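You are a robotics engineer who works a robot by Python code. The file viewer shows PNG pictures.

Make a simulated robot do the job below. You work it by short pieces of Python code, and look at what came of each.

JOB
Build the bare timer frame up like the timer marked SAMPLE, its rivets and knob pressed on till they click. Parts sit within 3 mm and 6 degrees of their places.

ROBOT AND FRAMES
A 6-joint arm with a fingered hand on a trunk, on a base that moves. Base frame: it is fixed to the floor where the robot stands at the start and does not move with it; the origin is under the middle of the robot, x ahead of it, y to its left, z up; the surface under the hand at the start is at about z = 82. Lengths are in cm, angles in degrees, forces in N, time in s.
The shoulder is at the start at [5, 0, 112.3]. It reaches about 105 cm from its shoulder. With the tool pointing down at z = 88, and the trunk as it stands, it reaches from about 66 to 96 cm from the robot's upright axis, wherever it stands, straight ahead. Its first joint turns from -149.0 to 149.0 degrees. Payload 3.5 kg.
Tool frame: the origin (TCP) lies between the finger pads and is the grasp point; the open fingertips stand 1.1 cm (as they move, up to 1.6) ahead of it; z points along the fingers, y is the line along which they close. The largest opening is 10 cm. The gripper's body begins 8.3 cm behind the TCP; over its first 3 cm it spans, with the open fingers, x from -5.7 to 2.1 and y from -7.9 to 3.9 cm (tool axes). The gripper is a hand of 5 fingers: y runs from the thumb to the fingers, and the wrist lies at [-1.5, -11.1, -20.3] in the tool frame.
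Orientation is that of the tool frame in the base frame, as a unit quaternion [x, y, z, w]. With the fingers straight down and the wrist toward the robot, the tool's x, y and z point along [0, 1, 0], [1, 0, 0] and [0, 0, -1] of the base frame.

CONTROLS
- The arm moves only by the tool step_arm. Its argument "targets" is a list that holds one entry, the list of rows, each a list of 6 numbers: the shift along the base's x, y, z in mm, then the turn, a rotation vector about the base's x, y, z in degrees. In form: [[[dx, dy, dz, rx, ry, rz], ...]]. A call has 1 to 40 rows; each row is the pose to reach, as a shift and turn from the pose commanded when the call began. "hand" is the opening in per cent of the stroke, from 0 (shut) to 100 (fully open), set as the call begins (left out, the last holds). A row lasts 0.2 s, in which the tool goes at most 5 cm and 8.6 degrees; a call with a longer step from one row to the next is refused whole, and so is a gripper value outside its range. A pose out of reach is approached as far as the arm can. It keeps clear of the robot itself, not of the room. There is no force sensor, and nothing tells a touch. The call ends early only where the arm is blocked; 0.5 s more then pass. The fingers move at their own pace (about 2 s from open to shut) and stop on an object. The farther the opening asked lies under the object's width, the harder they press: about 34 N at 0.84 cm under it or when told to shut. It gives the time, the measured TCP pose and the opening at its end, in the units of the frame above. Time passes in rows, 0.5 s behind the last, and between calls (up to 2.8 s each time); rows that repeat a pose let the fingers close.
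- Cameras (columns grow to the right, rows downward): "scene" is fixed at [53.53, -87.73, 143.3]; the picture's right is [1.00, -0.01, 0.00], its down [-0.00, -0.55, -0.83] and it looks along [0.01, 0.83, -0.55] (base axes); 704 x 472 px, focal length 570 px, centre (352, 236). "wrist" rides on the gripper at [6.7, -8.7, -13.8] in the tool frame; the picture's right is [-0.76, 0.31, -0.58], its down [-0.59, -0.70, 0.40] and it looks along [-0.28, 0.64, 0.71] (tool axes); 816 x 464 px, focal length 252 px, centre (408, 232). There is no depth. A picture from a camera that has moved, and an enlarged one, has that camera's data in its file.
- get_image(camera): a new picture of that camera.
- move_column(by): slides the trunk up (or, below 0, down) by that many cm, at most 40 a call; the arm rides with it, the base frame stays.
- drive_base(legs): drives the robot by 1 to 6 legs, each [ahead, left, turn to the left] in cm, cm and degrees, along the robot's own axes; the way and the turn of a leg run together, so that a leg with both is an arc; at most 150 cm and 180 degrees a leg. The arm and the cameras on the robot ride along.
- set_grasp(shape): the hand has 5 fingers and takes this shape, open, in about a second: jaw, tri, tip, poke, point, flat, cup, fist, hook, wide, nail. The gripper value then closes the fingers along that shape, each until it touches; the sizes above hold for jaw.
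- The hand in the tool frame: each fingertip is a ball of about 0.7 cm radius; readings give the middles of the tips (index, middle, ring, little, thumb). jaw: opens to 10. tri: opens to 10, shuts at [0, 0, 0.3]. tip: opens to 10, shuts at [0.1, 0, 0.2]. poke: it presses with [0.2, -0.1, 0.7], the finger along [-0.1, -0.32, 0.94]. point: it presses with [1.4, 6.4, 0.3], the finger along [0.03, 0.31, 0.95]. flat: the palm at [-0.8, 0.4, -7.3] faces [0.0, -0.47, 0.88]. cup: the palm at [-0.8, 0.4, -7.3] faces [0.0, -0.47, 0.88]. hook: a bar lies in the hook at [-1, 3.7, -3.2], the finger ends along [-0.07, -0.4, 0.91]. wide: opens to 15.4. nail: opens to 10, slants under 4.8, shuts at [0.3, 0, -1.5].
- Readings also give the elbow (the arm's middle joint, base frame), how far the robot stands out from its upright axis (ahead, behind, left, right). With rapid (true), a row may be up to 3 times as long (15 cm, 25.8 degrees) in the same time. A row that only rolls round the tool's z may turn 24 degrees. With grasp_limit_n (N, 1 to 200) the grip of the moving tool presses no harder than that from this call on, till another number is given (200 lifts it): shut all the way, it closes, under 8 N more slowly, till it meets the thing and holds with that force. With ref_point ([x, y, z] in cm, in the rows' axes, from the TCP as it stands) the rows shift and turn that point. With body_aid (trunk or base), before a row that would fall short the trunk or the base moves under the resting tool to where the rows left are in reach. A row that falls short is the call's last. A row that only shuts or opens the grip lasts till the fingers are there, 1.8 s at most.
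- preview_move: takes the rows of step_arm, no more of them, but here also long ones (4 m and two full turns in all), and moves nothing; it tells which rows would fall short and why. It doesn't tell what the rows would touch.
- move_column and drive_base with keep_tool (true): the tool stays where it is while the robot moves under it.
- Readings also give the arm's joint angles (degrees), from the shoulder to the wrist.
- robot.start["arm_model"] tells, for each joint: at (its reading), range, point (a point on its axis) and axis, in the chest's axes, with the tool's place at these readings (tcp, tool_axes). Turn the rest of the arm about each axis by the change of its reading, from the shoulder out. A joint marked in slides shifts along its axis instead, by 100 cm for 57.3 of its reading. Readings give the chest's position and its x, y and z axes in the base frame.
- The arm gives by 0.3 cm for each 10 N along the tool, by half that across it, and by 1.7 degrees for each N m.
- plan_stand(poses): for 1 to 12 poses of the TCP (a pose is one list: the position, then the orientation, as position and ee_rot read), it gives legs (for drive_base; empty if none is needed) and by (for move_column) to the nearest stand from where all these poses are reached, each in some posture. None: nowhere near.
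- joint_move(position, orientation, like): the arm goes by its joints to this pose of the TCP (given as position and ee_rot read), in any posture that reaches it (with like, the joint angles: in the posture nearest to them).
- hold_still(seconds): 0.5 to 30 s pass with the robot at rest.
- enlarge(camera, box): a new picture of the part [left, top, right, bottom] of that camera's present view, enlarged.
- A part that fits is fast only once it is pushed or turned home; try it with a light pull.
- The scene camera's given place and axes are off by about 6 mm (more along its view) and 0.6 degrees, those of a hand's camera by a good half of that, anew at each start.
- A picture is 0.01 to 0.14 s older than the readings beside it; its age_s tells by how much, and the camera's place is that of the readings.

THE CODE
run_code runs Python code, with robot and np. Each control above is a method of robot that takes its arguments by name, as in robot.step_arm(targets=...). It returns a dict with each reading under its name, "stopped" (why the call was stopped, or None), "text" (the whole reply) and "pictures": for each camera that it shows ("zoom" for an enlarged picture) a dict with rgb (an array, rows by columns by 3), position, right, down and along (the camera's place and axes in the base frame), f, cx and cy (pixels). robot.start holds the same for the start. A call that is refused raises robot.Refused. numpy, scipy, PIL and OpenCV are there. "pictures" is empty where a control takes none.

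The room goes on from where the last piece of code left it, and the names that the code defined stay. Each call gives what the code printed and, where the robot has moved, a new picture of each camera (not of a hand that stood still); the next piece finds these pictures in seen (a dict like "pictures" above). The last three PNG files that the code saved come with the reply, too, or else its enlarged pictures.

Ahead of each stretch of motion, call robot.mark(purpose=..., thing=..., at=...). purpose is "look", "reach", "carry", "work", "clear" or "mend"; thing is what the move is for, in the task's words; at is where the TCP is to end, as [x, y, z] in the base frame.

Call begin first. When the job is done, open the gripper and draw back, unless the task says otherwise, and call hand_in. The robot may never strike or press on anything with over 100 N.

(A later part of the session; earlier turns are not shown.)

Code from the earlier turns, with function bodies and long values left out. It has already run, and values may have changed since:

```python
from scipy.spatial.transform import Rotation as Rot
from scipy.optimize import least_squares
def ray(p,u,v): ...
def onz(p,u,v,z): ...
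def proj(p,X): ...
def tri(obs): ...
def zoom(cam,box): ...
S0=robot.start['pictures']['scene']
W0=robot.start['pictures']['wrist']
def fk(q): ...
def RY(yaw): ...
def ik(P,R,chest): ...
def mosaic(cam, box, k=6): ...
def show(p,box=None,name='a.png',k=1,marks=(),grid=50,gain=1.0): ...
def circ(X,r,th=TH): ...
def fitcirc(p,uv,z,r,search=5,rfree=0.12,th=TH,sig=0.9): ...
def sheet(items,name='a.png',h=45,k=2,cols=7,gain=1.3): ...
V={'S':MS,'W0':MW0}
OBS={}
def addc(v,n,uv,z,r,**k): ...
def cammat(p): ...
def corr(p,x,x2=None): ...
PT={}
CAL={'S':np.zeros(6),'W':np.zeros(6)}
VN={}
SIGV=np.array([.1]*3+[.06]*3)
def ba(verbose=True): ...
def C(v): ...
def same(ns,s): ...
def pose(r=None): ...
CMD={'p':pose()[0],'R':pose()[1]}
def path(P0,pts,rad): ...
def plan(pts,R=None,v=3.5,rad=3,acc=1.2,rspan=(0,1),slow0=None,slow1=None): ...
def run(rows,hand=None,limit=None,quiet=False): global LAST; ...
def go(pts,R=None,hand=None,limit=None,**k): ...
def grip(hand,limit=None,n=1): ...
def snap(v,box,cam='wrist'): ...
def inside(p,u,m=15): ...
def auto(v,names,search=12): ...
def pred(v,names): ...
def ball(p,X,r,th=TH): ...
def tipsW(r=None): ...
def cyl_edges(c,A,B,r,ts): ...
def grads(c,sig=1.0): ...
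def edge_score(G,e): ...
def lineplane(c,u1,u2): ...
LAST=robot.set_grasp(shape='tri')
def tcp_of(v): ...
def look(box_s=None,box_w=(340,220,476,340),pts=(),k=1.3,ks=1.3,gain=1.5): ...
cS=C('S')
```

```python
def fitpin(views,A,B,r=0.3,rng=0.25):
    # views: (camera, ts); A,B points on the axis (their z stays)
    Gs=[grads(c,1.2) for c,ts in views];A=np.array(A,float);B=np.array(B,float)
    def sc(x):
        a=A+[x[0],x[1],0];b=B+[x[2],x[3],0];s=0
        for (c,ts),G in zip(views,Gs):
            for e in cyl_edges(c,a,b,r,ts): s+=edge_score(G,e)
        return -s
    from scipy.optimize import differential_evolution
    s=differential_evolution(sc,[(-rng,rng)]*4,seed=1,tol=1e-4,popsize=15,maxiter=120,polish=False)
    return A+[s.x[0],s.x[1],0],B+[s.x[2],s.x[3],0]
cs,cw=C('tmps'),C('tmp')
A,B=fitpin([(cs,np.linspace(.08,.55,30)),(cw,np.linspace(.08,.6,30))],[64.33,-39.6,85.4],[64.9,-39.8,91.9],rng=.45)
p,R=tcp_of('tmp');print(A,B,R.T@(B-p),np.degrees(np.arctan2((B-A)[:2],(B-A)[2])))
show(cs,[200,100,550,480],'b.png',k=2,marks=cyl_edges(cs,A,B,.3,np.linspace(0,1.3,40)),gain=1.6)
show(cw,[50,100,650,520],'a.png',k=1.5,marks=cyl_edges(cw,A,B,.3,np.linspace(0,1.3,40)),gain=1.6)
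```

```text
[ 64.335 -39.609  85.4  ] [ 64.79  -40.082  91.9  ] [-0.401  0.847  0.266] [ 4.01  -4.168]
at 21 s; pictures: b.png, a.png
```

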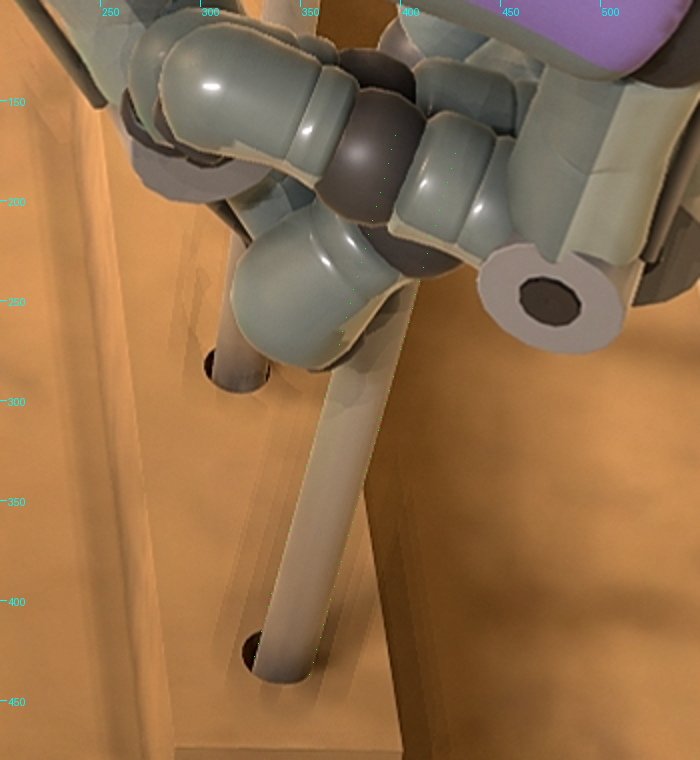

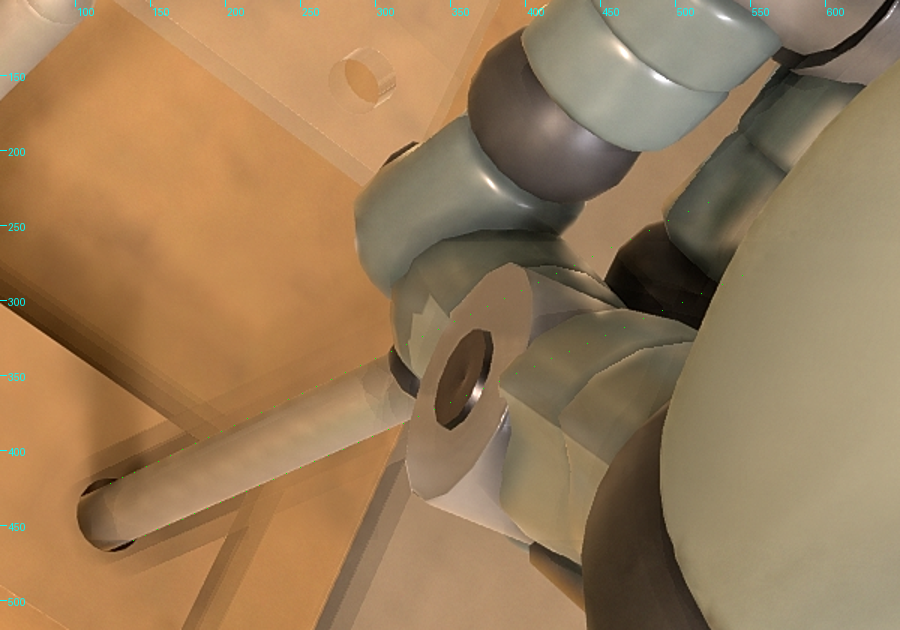

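```python
robot.mark(purpose='mend',thing='first pin',at=[64.2,-39.7,93.8])
run([[0,0,5,0,0,0],[0.6,0,12,0,0,0],[1.2,0,16,0,0,0],[1.2,0,16,0,0,0]],hand=11,limit=5)
look(pts=[PT['r5b']])
```

```text
t 22.0 rows 4 pos [ 64.01 -39.74  93.83] err [-0.19 -0.01  0.03] rot err [ 0.     0.    -0.243] w 0.91 tips [0.9, 1.26, 0.31] [-0.95, 1.2, 0.4] [-0.02, -1.27, 0.25] stop None
tcp by camera [ 64.236 -39.796  93.827] cmd [ 64.2  -39.73  93.8 ]
at 22 s; pictures: scene, wrist, a.png, b.png
```

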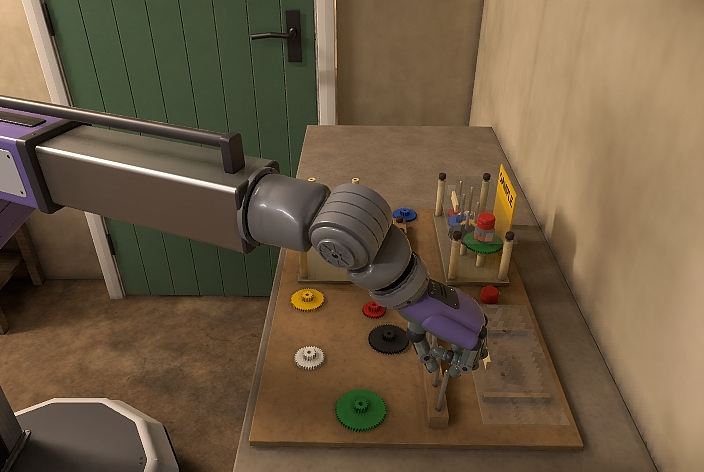

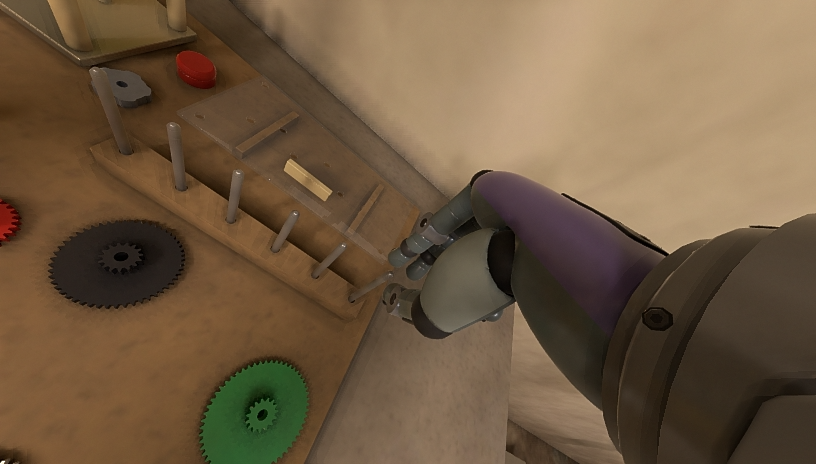

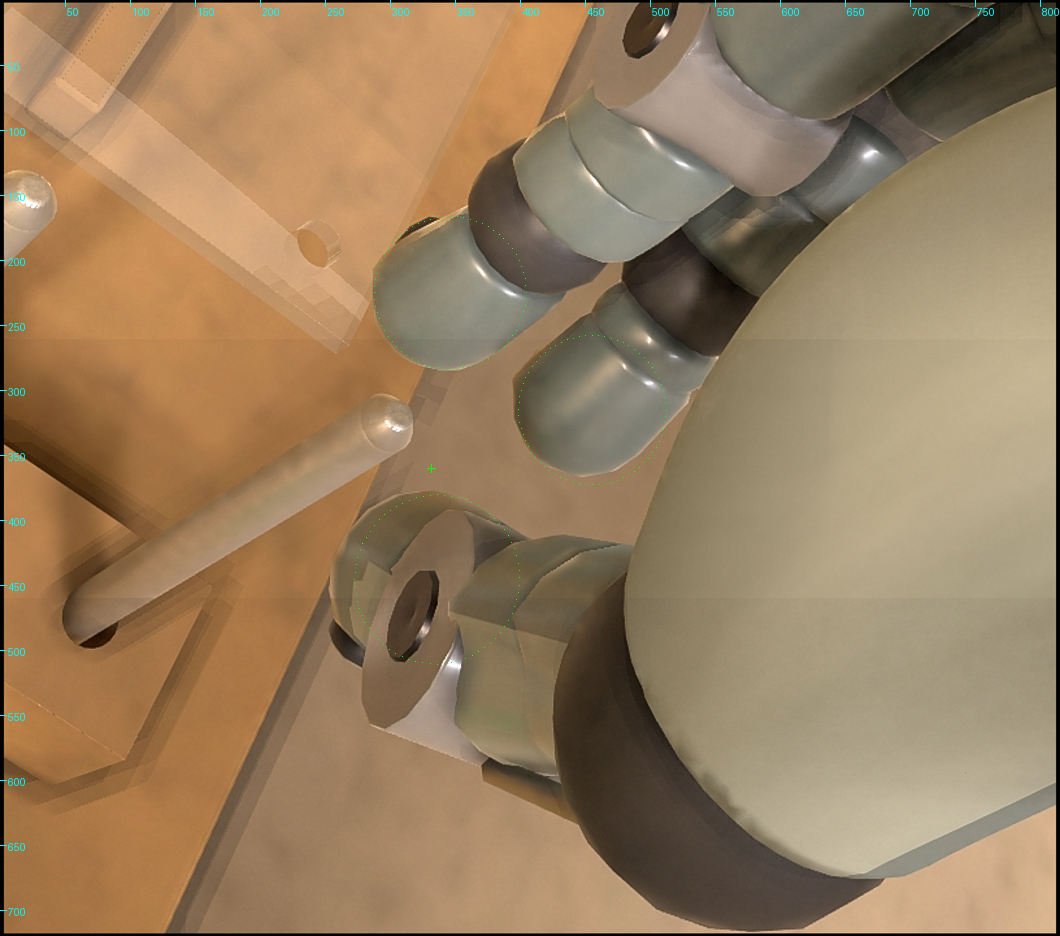

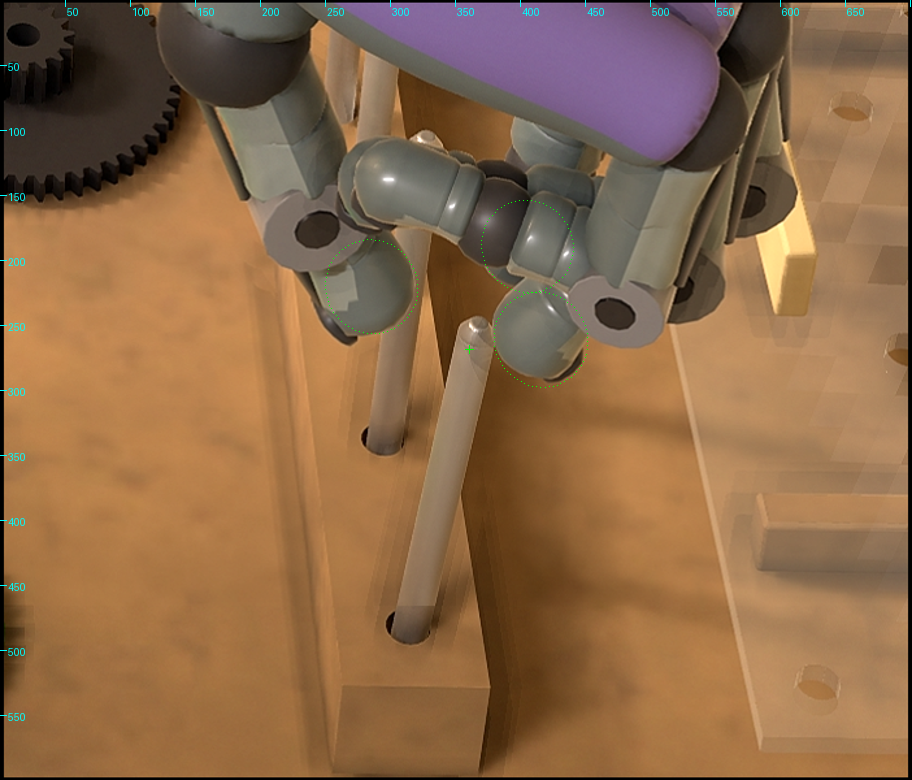

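```python
cs,cw=C('tmps'),C('tmp');p,R=tcp_of('tmp')
X,e=tri([(cs,478/1.3,324/1.3),(cw,394/1.3,414/1.3)]);print(X,e,R.T@(X-p),onz(cs,478/1.3,324/1.3,92.35),onz(cw,394/1.3,414/1.3,92.35))
print(onz(cs,409/1.3,626/1.3,85.35),onz(cw,91/1.3,620/1.3,85.35))
```

```text
[ 64.805 -39.355  92.302] [0.023361847552221444, 0.023361847552220108] [0.442 0.57  1.524] [ 64.772 -39.416  92.35 ] [ 64.803 -39.335  92.35 ]
[ 64.307 -39.434  85.35 ] [ 64.356 -39.618  85.35 ]
at 22 s; pictures: none, as the robot has not moved
```

```python
robot.mark(purpose='reach',thing='first pin',at=[64.2,-39.48,90.5])
go([[64.5,-39.38,93.2],[64.45,-39.4,91.8],[64.2,-39.48,90.5]],v=.7,rad=.4)
grip(0,limit=5)
look()
cs,cw=C('tmps'),C('tmp')
A,B=fitpin([(cs,np.linspace(.08,.55,30)),(cw,np.linspace(.08,.55,30))],[64.3,-39.52,85.4],[64.35,-39.5,90.2],rng=.4)
p,R=tcp_of('tmp');print(A,B,R.T@(B-p),np.degrees(np.arctan2((B-A)[:2],(B-A)[2])))
```

```text
t 23.7 rows 6 pos [ 64.16 -39.57  90.41] err [-0.04 -0.09 -0.09] rot err [-0.     0.162 -0.243] w 0.93 tips [0.9, 1.26, 0.31] [-0.86, 1.28, 0.41] [-0.02, -1.27, 0.25] stop None
t 24.7 rows 1 pos [ 64.17 -39.58  90.4 ] err [-0.03 -0.1  -0.1 ] rot err [-0.     0.162 -0.243] w 0.0 tips [0.89, 0.57, 0.17] [-0.91, 0.28, 0.29] [-0.07, -0.42, 0.22] stop None
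tcp by camera [ 64.215 -39.554  90.46 ] cmd [ 64.2  -39.48  90.5 ]
[ 64.333 -39.507  85.4  ] [ 64.564 -39.458  90.2  ] [0.097 0.349 0.26 ] [2.753 0.581]
at 25 s; pictures: scene, wrist, a.png, b.png
```

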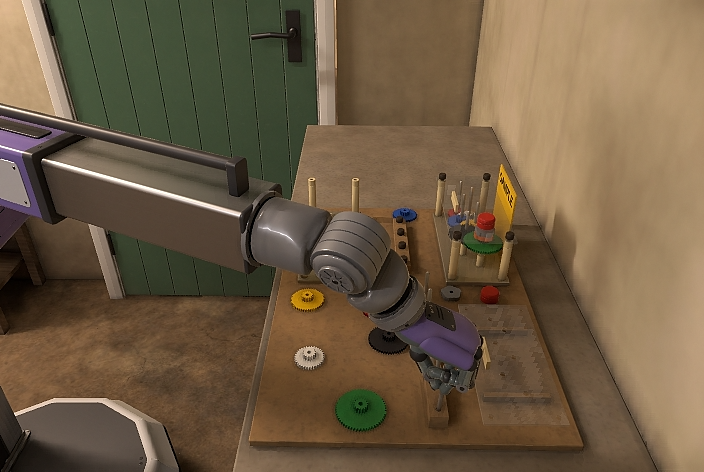

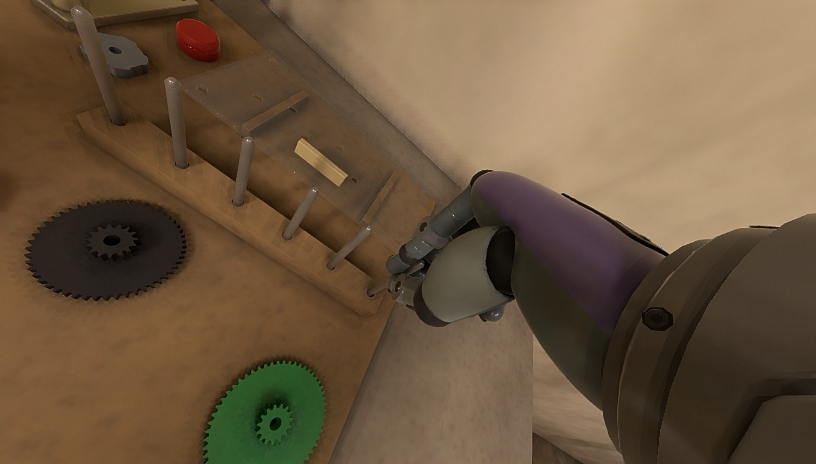

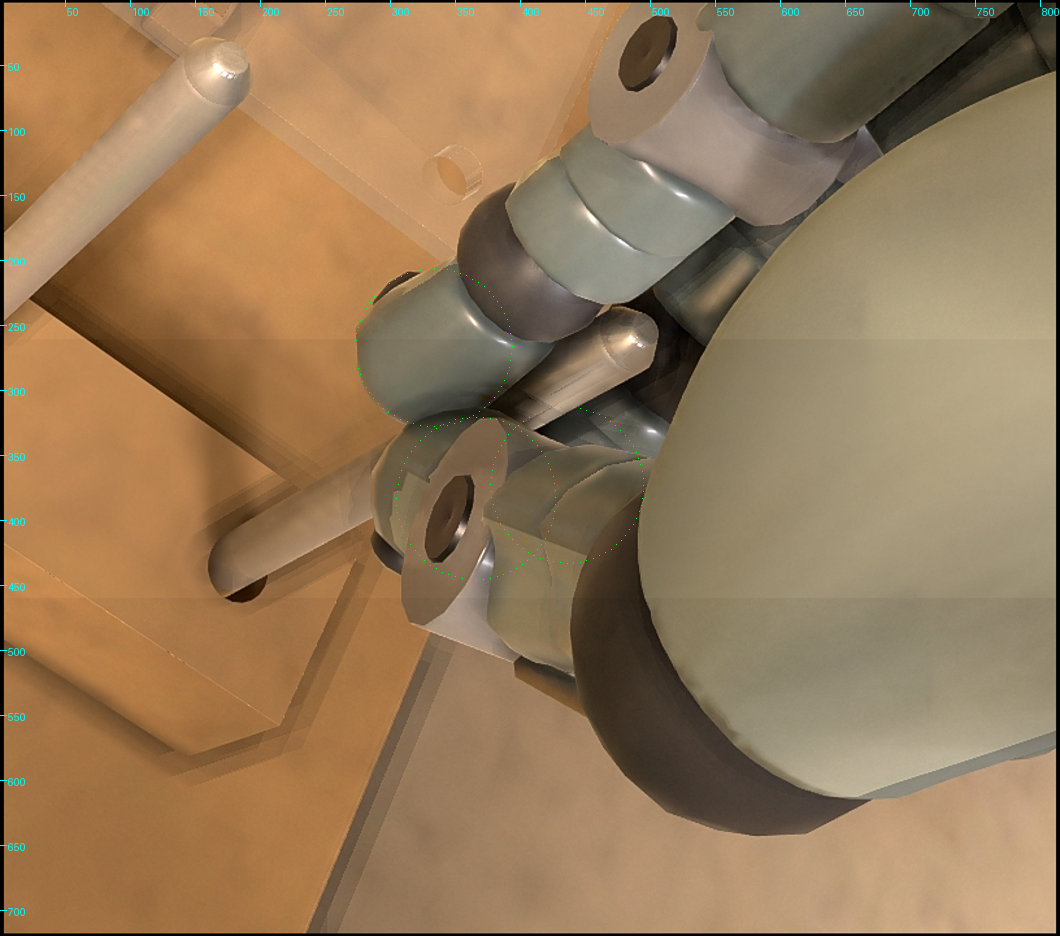

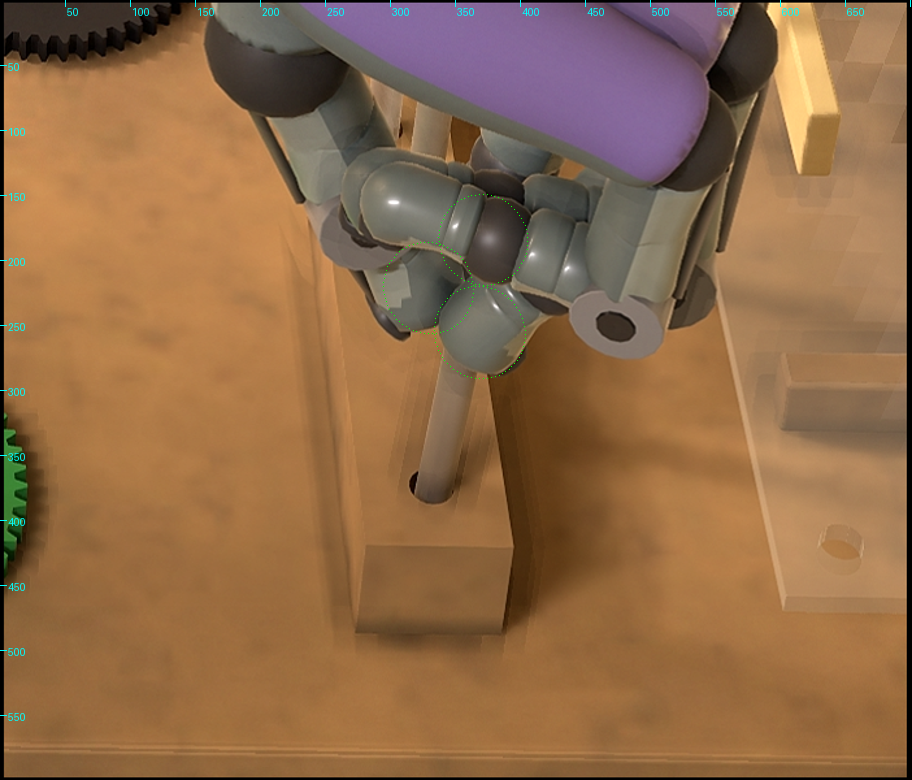

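```python
robot.mark(purpose='carry',thing='first pin',at=[49.2,9.6,95.0])
run([[-3,0,0.5,0,0,0],[-3.5,0,6,0,0,0],[-3.5,0,13,0,0,0]])
look()
cs,cw=C('tmps'),C('tmp')
A,B=fitpin([(cs,np.linspace(.08,.55,30)),(cw,np.linspace(.08,.55,30))],[64.3,-39.52,85.4],[64.35,-39.5,91.5],rng=.5)
p,R=tcp_of('tmp');print(A,B,R.T@(B-p),np.degrees(np.arctan2((B-A)[:2],(B-A)[2])))
```

```text
t 25.8 rows 3 pos [ 63.86 -39.47  91.76] err [ 0.01  0.01 -0.04] rot err [-0.     0.162 -0.243] w 0.0 tips [0.8, 0.31, 0.09] [-0.93, 0.05, 0.27] [0.13, -0.13, 0.22] stop None
tcp by camera [ 63.795 -39.337  91.987] cmd [ 63.85 -39.48  91.8 ]
[ 64.367 -39.381  85.4  ] [ 64.631 -39.376  91.5  ] [-0.036  0.837  0.485] [2.479 0.041]
at 26 s; pictures: scene, wrist, a.png, b.png
```

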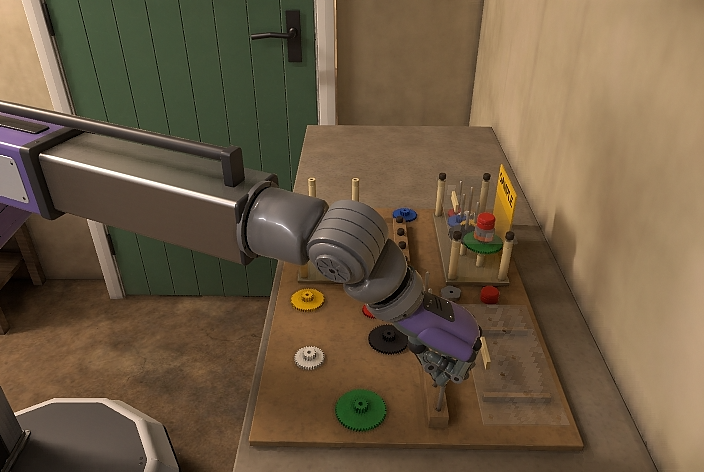

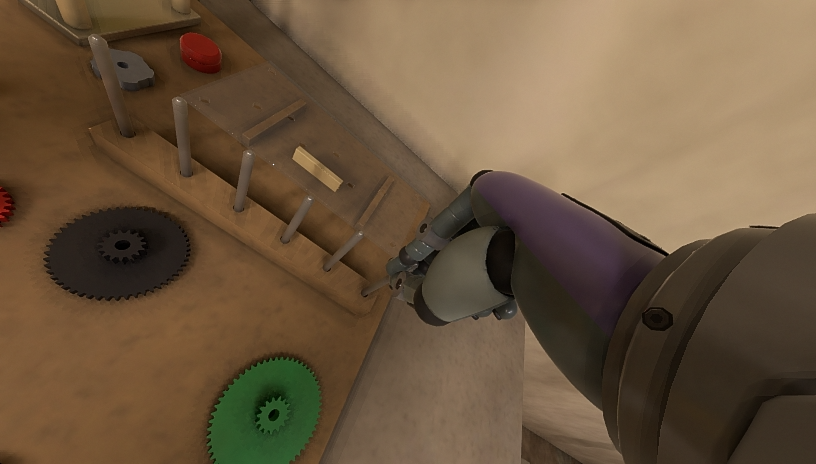

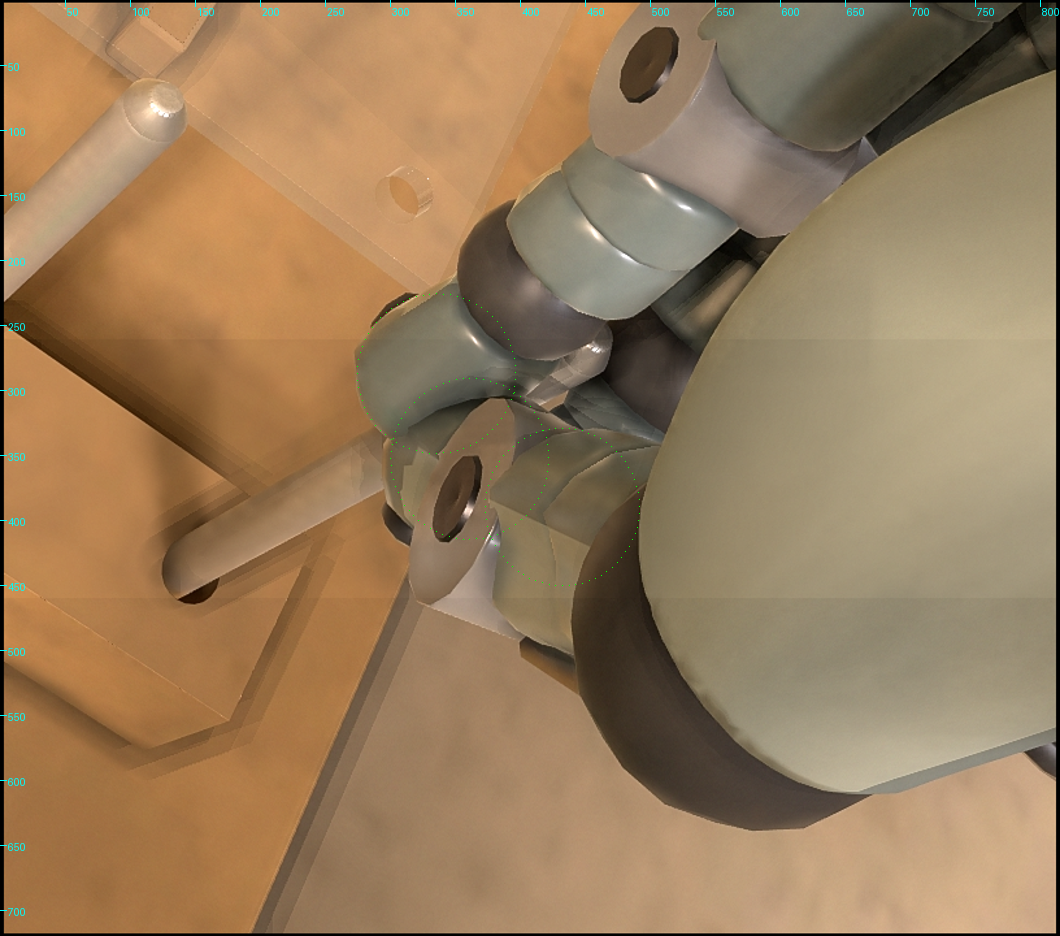

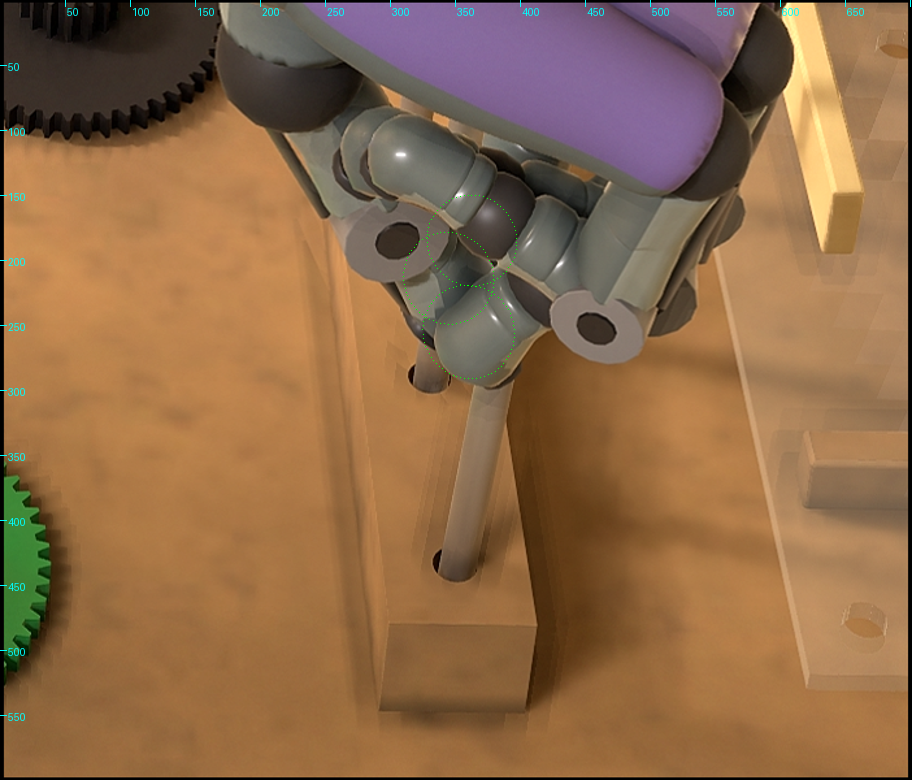

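```python
robot.mark(purpose='mend',thing='first pin',at=[64.5,-39.45,94.3])
run([[2,0,5,0,0,0],[5,0,14,0,0,0],[6.5,0,25,0,0,0]],hand=20,limit=200)
LAST=robot.set_grasp(shape='tip');print(LAST['fingertips'])
look()
```

```text
t 26.9 rows 3 pos [ 64.59 -39.45  94.33] err [0.09 0.03 0.03] rot err [-0.     0.162 -0.243] w 2.3 tips [0.89, 1.97, 0.38] [-0.92, 2.0, 0.42] [-0.02, -1.79, 0.15] stop None
[[0.14, 5.55, -0.03], [-0.9, -1.04, -2.95], [-2.31, -1.54, -4.1], [-3.34, -1.68, -4.87], [0.02, -5.66, 0.34]]
tcp by camera [ 64.407 -39.568  94.506] cmd [ 64.5  -39.48  94.3 ]
at 28 s; pictures: scene, wrist, a.png, b.png
```

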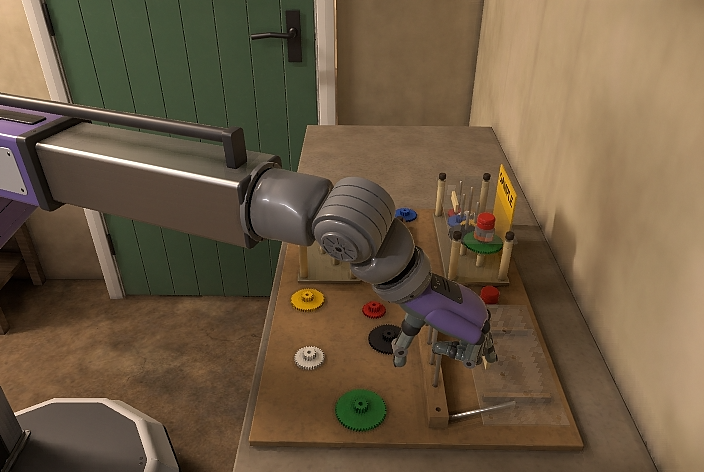

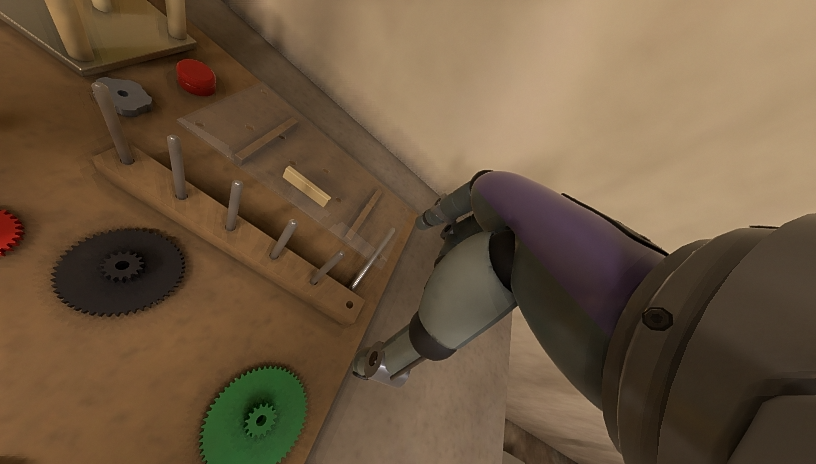

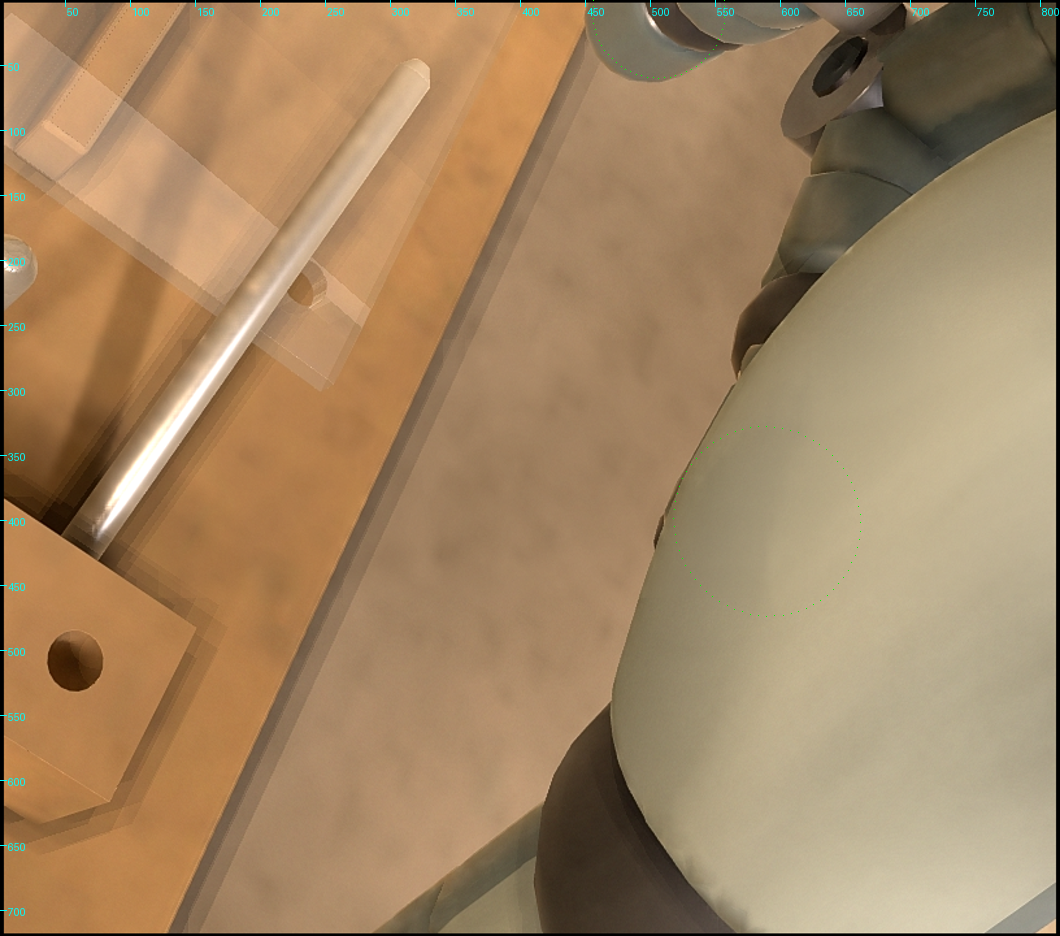

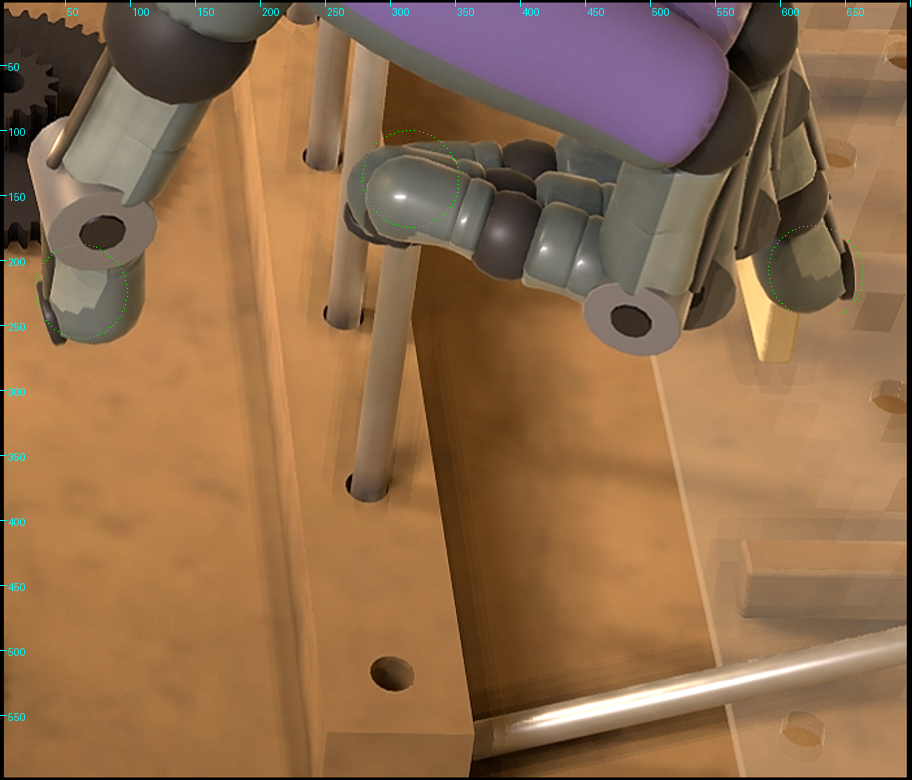

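```python
snap('W4',[0,0,470,464]);snap('S4',[420,370,560,450],'scene')
it=auto('W4',['grey','black','green'],search=25)
show(V['S4'],None,'b.png',k=1.3,gain=1.4)
show(V['W4'],[1900,1250,2500,1900],'c.png',k=1.3,gain=1.4)
sheet(it+pred('W4',['r%d'%i for i in range(5)]),cols=8,h=60,k=1.3)
cS0=corr(S0,CAL['S'])
for u in [(658,470),(493,128),(570,290),(238,470),(307,127)]: print(onz(cS0,*u,82.2))
```

```text
[ 90.432 -46.068  82.2  ]
[92.962 60.309 82.2  ]
[ 91.06  -11.244  82.2  ]
[ 39.401 -45.919  82.2  ]
[41.318 60.822 82.2  ]
at 28 s; pictures: b.png, c.png, a.png
```

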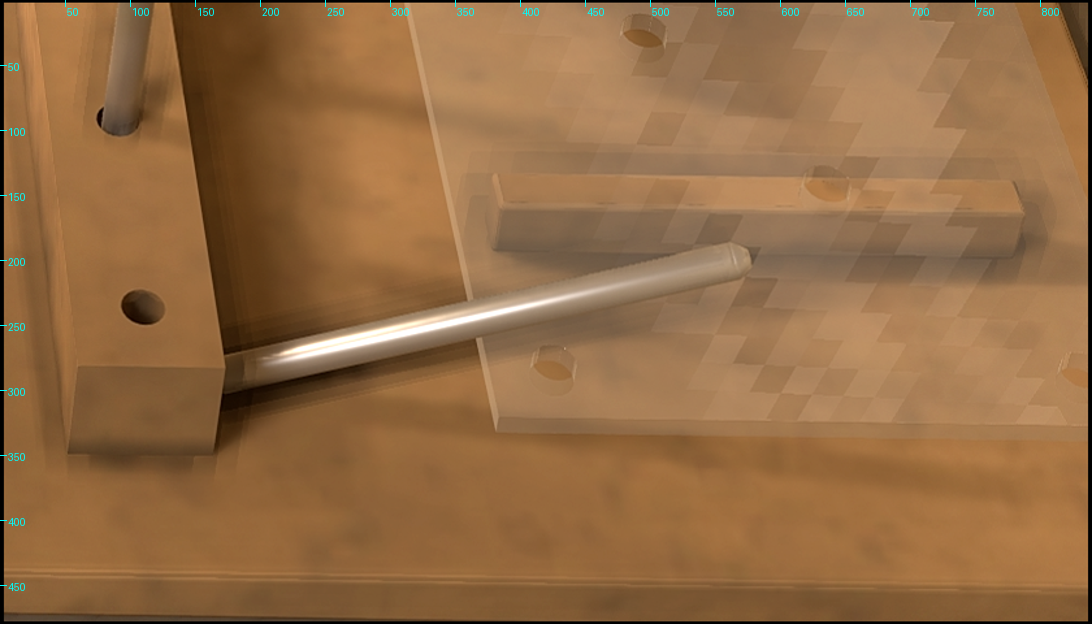

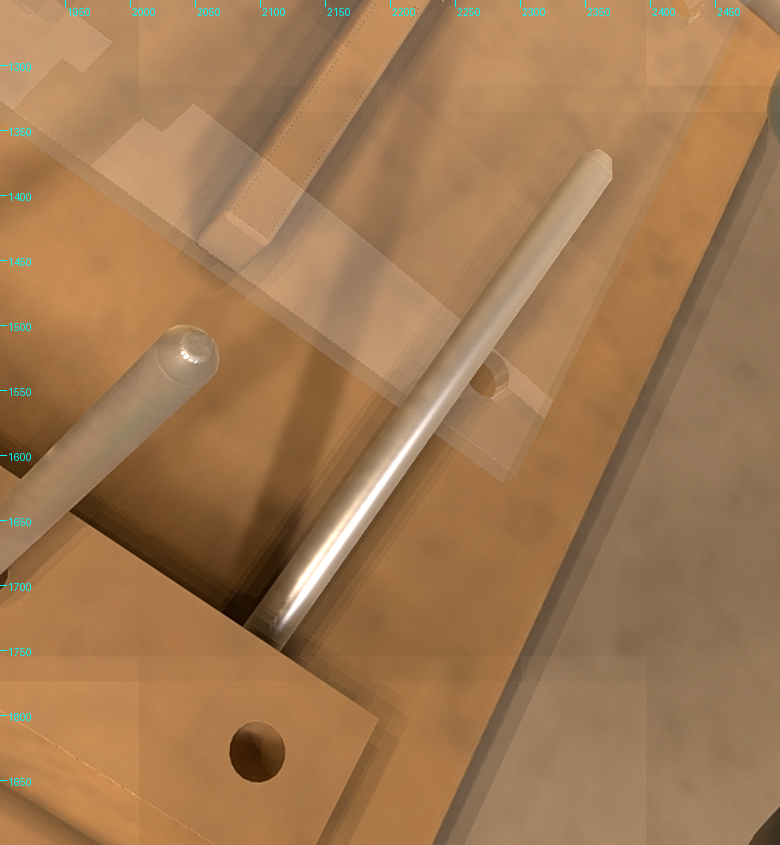

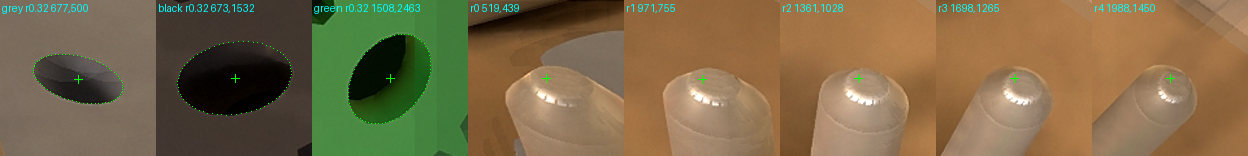

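```python
for n,u in zip(['r0','r1','r2','r3','r4','k5','lie'],[(589.8,501.3),(1038.7,818.8),(1423.3,1093.4),(1761.8,1331.9),(2050.8,1516.2),(2097.7,1828.5),(2363.8,1369)]): OBS['W4',n]=np.array(u)
OBS['S4','k5']=np.array([143,307])/1.3;OBS['S4','lie']=np.array([750,257])/1.3
SIGV[:]=[.08,.08,.08,.08,.08,.08]
ba()
for n in ['k5','lie','r4','b6','pNL','pFL','pFR','green']: print(n,PT[n])
cs,cw=C('S4'),C('W4')
n1,o1=lineplane(cs,(225/1.3,374/1.3),(735/1.3,260/1.3));n2,o2=lineplane(cw,(1900+262/1.3,1250+638/1.3),(1900+599/1.3,1250+168/1.3))
ax=np.cross(n1,n2);ax/=np.linalg.norm(ax);ax*=np.sign(ax[0]);print(ax,np.degrees(np.arcsin(ax[2])),np.degrees(np.arctan2(ax[1],ax[0])),PT['lie']-9*ax)
# plate top and bosses
print('plate corner',tri([(cs,497/1.3,416/1.3),(cw,1900+516/1.3,1250+472/1.3)]))
cS=C('S');ZP=84.12
for n,u in [('b1',(535,368)),('b3',(520,451)),('b5',(502.5,563)),('b6',(577,630.7))]:
    X=onz(cS,*u,ZP)+[0,.6,0];o,d=ray(cS,*OBS['S',n]);print(n,o+d*(X[1]-o[1])/d[1])
```

```text
S [ 0.174  0.029 -0.239 -0.799 -0.259 -0.602] [0.093 0.155 0.138 0.165 0.117 0.176] 
W [-0.242 -0.118 -0.168 -0.088  0.076 -0.2  ] [0.133 0.114 0.148 0.077 0.078 0.085]
S n 24 rms 0.16  []
W0 n 16 rms 0.48 [ 0.056  0.013 -0.059  0.013  0.003 -0.021] []
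W1 n 14 rms 0.60 [ 0.007  0.028  0.02   0.045 -0.036  0.002] []
S1 n 2 rms 0.49  []
W2 n 8 rms 0.68 [ 0.017  0.008 -0.049 -0.021 -0.016  0.076] []
W3 n 9 rms 0.70 [-0.057 -0.01  -0.05  -0.072  0.019 -0.054] []
S3 n 1 rms 0.41  []
W4 n 10 rms 0.79 [-0.033 -0.009  0.14   0.013  0.037  0.003] []
S4 n 2 rms 0.08  []
k5 [ 64.254 -39.557  85.494]
lie [ 73.943 -39.707  86.846]
r4 [ 64.524 -35.314  92.365]
b6 [50.632 -5.992 88.651]
pNL [45.174 -9.767 91.918]
pFL [45.654 11.112 91.918]
pFR [54.228 10.957 91.918]
green [ 54.416 -37.925  84.666]
[ 0.925 -0.043  0.377] 22.17540921445553 -2.6855705453911067 [ 65.618 -39.316  83.449]
plate corner (array([ 69.815, -41.259,  84.914]), [0.028471920762892438, 0.028471920762889593])
b1 [48.939  8.708 85.455]
b3 [48.615  3.695 86.647]
b5 [48.3   -2.509 87.993]
b6 [50.626 -5.984 88.635]
at 28 s; pictures: none, as the robot has not moved
```

```python
def rollY(R,a): return R@Rot.from_euler('y',a,degrees=True).as_matrix()
AX=ax.copy();GP=PT['lie']-1.3*AX
Rp=rollY(RY(87.3),12)
print('down in tool',Rp.T@[0,0,-1],'pin dir in tool',Rp.T@-AX)
Pp=GP-Rp@[.05,0,.3]
a=Rp.T@-AX;al=np.degrees(np.arctan2(a[0],a[2]));print(al)
for ch in [(0,-24),(0,-28),(-2,-28)]:
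    ch=np.r_[ch,112.3];print(ch)
    print(' now',ik(CMD['p'],CMD['R'],ch)[0]);print(' pick',ik(Pp,Rp,ch)[0]);print(' above',ik(Pp+[0,0,8],Rp,ch)[0])
    for yw in (0,15): print(' b1',yw,ik(np.array([48.9,8.7,92.5]),rollY(RY(yw),-al),ch)[0])
print(ik(np.array([48.9,8.7,92.5]),rollY(RY(0),-al),np.array([-19,-10,112.3]))[0],rollY(RY(0),-al).T@[0,0,-1])
for z in (25,35): print('bin',onz(W0,345,415,z),onz(W0,305,440,z))
```

```text
down in tool [-0.208  0.     0.978] pin dir in tool [ 0.827 -0.     0.562]
55.82459015046901
[  0.  -24.  112.3]
 now [ 19.401  92.516   1.91   13.678 -57.87  -23.067]
 pick [  20.359   85.472   17.257   33.026 -106.158 -100.133]
 above [  20.361   91.348   17.131   34.12  -111.057  -96.708]
 b1 0 [-55.998  83.022   6.332 -61.506 -98.921  34.745]
 b1 15 [-57.272  82.389   3.535 -63.537 -86.541  29.031]
[  0.  -28.  112.3]
 now [ 15.082  92.577   1.23   10.784 -57.016 -18.048]
 pick [  17.551   85.398   16.514   33.879 -104.553  -97.754]
 above [  17.554   91.373   16.386   34.912 -109.486  -94.228]
 b1 0 [ -58.066   83.399    8.242  -61.147 -100.904   35.41 ]
 b1 15 [-59.442  82.84    5.47  -63.282 -88.667  29.592]
[ -2.  -28.  112.3]
 now [ 14.509  92.481   2.337  10.403 -56.816 -17.397]
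 pick [  17.111   85.509   17.605   34.024 -104.4    -97.314]
 above [  17.114   91.339   17.48    35.022 -109.207  -93.866]
 b1 0 [-56.523  83.511   8.857 -61.474 -99.613  34.563]
 b1 15 [-57.745  82.967   6.063 -63.46  -87.218  28.723]
[-33.746  83.422   8.411 -64.01  -79.404  24.33 ] [0.827 0.    0.562]
bin [ 37.081 -89.823  25.   ] [ 26.782 -79.823  25.   ]
bin [ 36.577 -85.263  35.   ] [ 27.256 -76.212  35.   ]
at 28 s; pictures: none, as the robot has not moved
```

```python
robot.mark(purpose='mend',thing='fallen pin',at=Pp.round(2).tolist())
LAST=robot.drive_base(legs=[[17.7,-16.2,0]],keep_tool=True);print(LAST['text'])
snap('W5',[0,0,470,464])
it=auto('W5',['grey','black','green'],search=35)
sheet(it,cols=8,h=60,k=1.3)
def register(v,verbose=True):
    ns=[n for w,n in OBS if w==v];X=np.array([PT[n] for n in ns]);u=np.array([OBS[v,n] for n in ns])
    def f(x):
        e=(proj(corr(V[v],CAL['W'],x),X)-u)/1.5
        return np.r_[e.ravel(),x/SIGV]
    s=least_squares(f,np.zeros(6),loss='soft_l1',f_scale=2);VN[v]=s.x
    p,R=tcp_of(v)
    if verbose: print(v,'VN',s.x,'res',dict(zip(ns,np.round(np.linalg.norm(proj(C(v),X)-u,axis=1),1).tolist())),'tcp',p,'tcp-cmd',p-CMD['p'],'rot',np.degrees(Rot.from_matrix(R@CMD['R'].T).as_rotvec()))
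register('W5')
```

```text
time_s: 33.1
position: [64.43, -39.39, 94.52]
ee_rot: [0.709, 0.706, 0.0, 0.0]
grip_width: 9.99
shape: tip
fingertips: [[0.14, 5.55, -0.03], [-0.95, -1.08, -3.17], [-2.31, -1.54, -4.1], [-3.34, -1.68, -4.87], [0.0, -5.84, 0.28]]
joint angles: [16.5, 92.8, 0.0, 2.0, 11.7, -57.5, -19.7]
elbow: [43.57, -37.98, 114.05]
trunk travel left (down, up): [-61.8, 9.2]
robot x, y, heading: [-1.16, -25.78, -0.2]
stands out: [72.0, 35.2, 31.1, 31.0]
chest position: [-1.01, -25.99, 112.28]
chest axes: [[1.0, -0.003, -0.0006], [0.003, 1.0, -0.0001], [0.0006, 0.0001, 1.0]]
W5 VN [-0.033 -0.001  0.029  0.09   0.011 -0.106] res {'grey': 0.9, 'black': 0.5, 'green': 0.6} tcp [ 64.357 -39.397  94.526] tcp-cmd [-0.143  0.083  0.226] rot [ 0.028  0.037 -0.299]
at 33 s; pictures: scene, wrist, a.png
```

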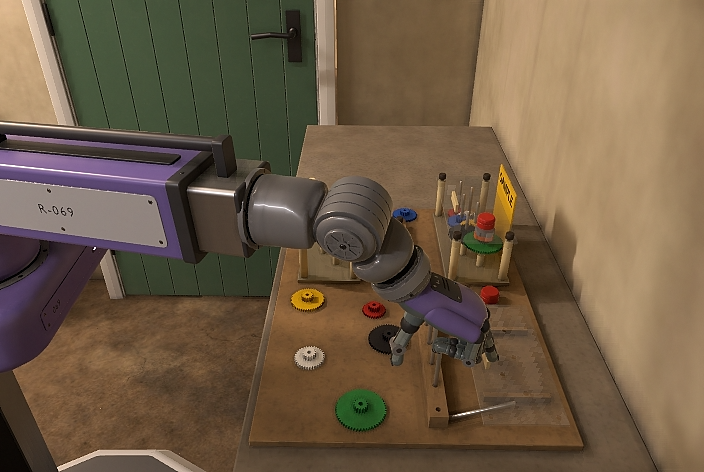

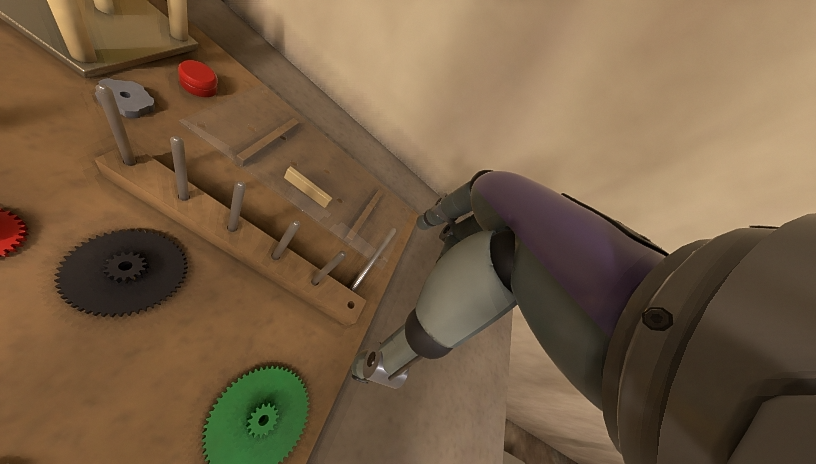

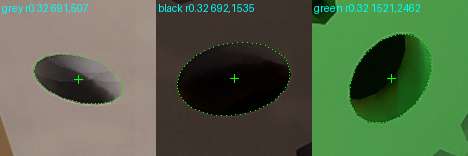

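```python
CMD['p']=np.array([64.39,-39.4,94.5]);CMD['R']=RY(-0.27)
rows=plan([[71,-39.65,95],Pp+[0.2,0,2.2]],Rp,rad=3,rspan=(0,.85))
print(len(rows),robot.preview_move(targets=[rows.tolist()])['text'])
run(rows,hand=16)
print(LAST['text'])
snap('W6',[0,0,470,464])
```

```text
19 would fall short: row 10, 11, 12, 13, 14, 15, 16, 17, 18, 19 (row 10: the arm would meet the robot's body; short by 0.2 cm and 3.0 degrees; no clear posture reaches the last pose from here; it does with the tool turned by [10.0, -11.0, -2.0] degrees about the base axes; with body_aid the robot looks for a place from which the rows are in reach)
fingertips at the last pose, as now bent (base frame): [[73.3, -34.1, 88.8], [74.6, -40.8, 91.7], [76.2, -41.4, 92.3], [77.3, -41.4, 92.8], [72.8, -45.4, 88.4]]
t 35.5 rows 19 pos [ 70.18 -39.64  94.26] err [-2.872  0.016  5.421] rot err [ -3.893  -3.84  -35.796] w 2.33 tips [0.11, 1.49, 0.25] [-0.83, -1.19, -3.31] [0.03, -1.57, 0.23] stop None
time_s: 35.5
position: [70.18, -39.64, 94.26]
ee_rot: [0.331, 0.941, 0.002, -0.065]
grip_width: 2.33
shape: tip
fingertips: [[0.11, 1.49, 0.25], [-0.83, -1.19, -3.31], [-2.3, -1.67, -4.16], [-3.34, -1.68, -4.87], [0.03, -1.57, 0.23]]
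joint angles: [20.8, 92.2, 0.0, 11.1, 35.1, -87.2, -70.1]
elbow: [57.34, -46.74, 114.21]
out of reach, approached as far as the arm can: row 10 (row 10: the arm would meet the robot's body; short by 0.2 cm and 3.0 degrees)
joints allow a turn about the tool's z of: [170.0, 0.0]
trunk travel left (down, up): [-61.8, 9.2]
robot x, y, heading: [-1.17, -25.77, -0.2]
stands out: [78.5, 35.2, 31.1, 31.0]
chest position: [-0.99, -25.97, 112.28]
chest axes: [[1.0, -0.003, -0.0009], [0.003, 1.0, -0.0002], [0.0009, 0.0002, 1.0]]
at 36 s; pictures: scene, wrist, 300_zoom.png, 301_zoom.png, 302_zoom.png
```

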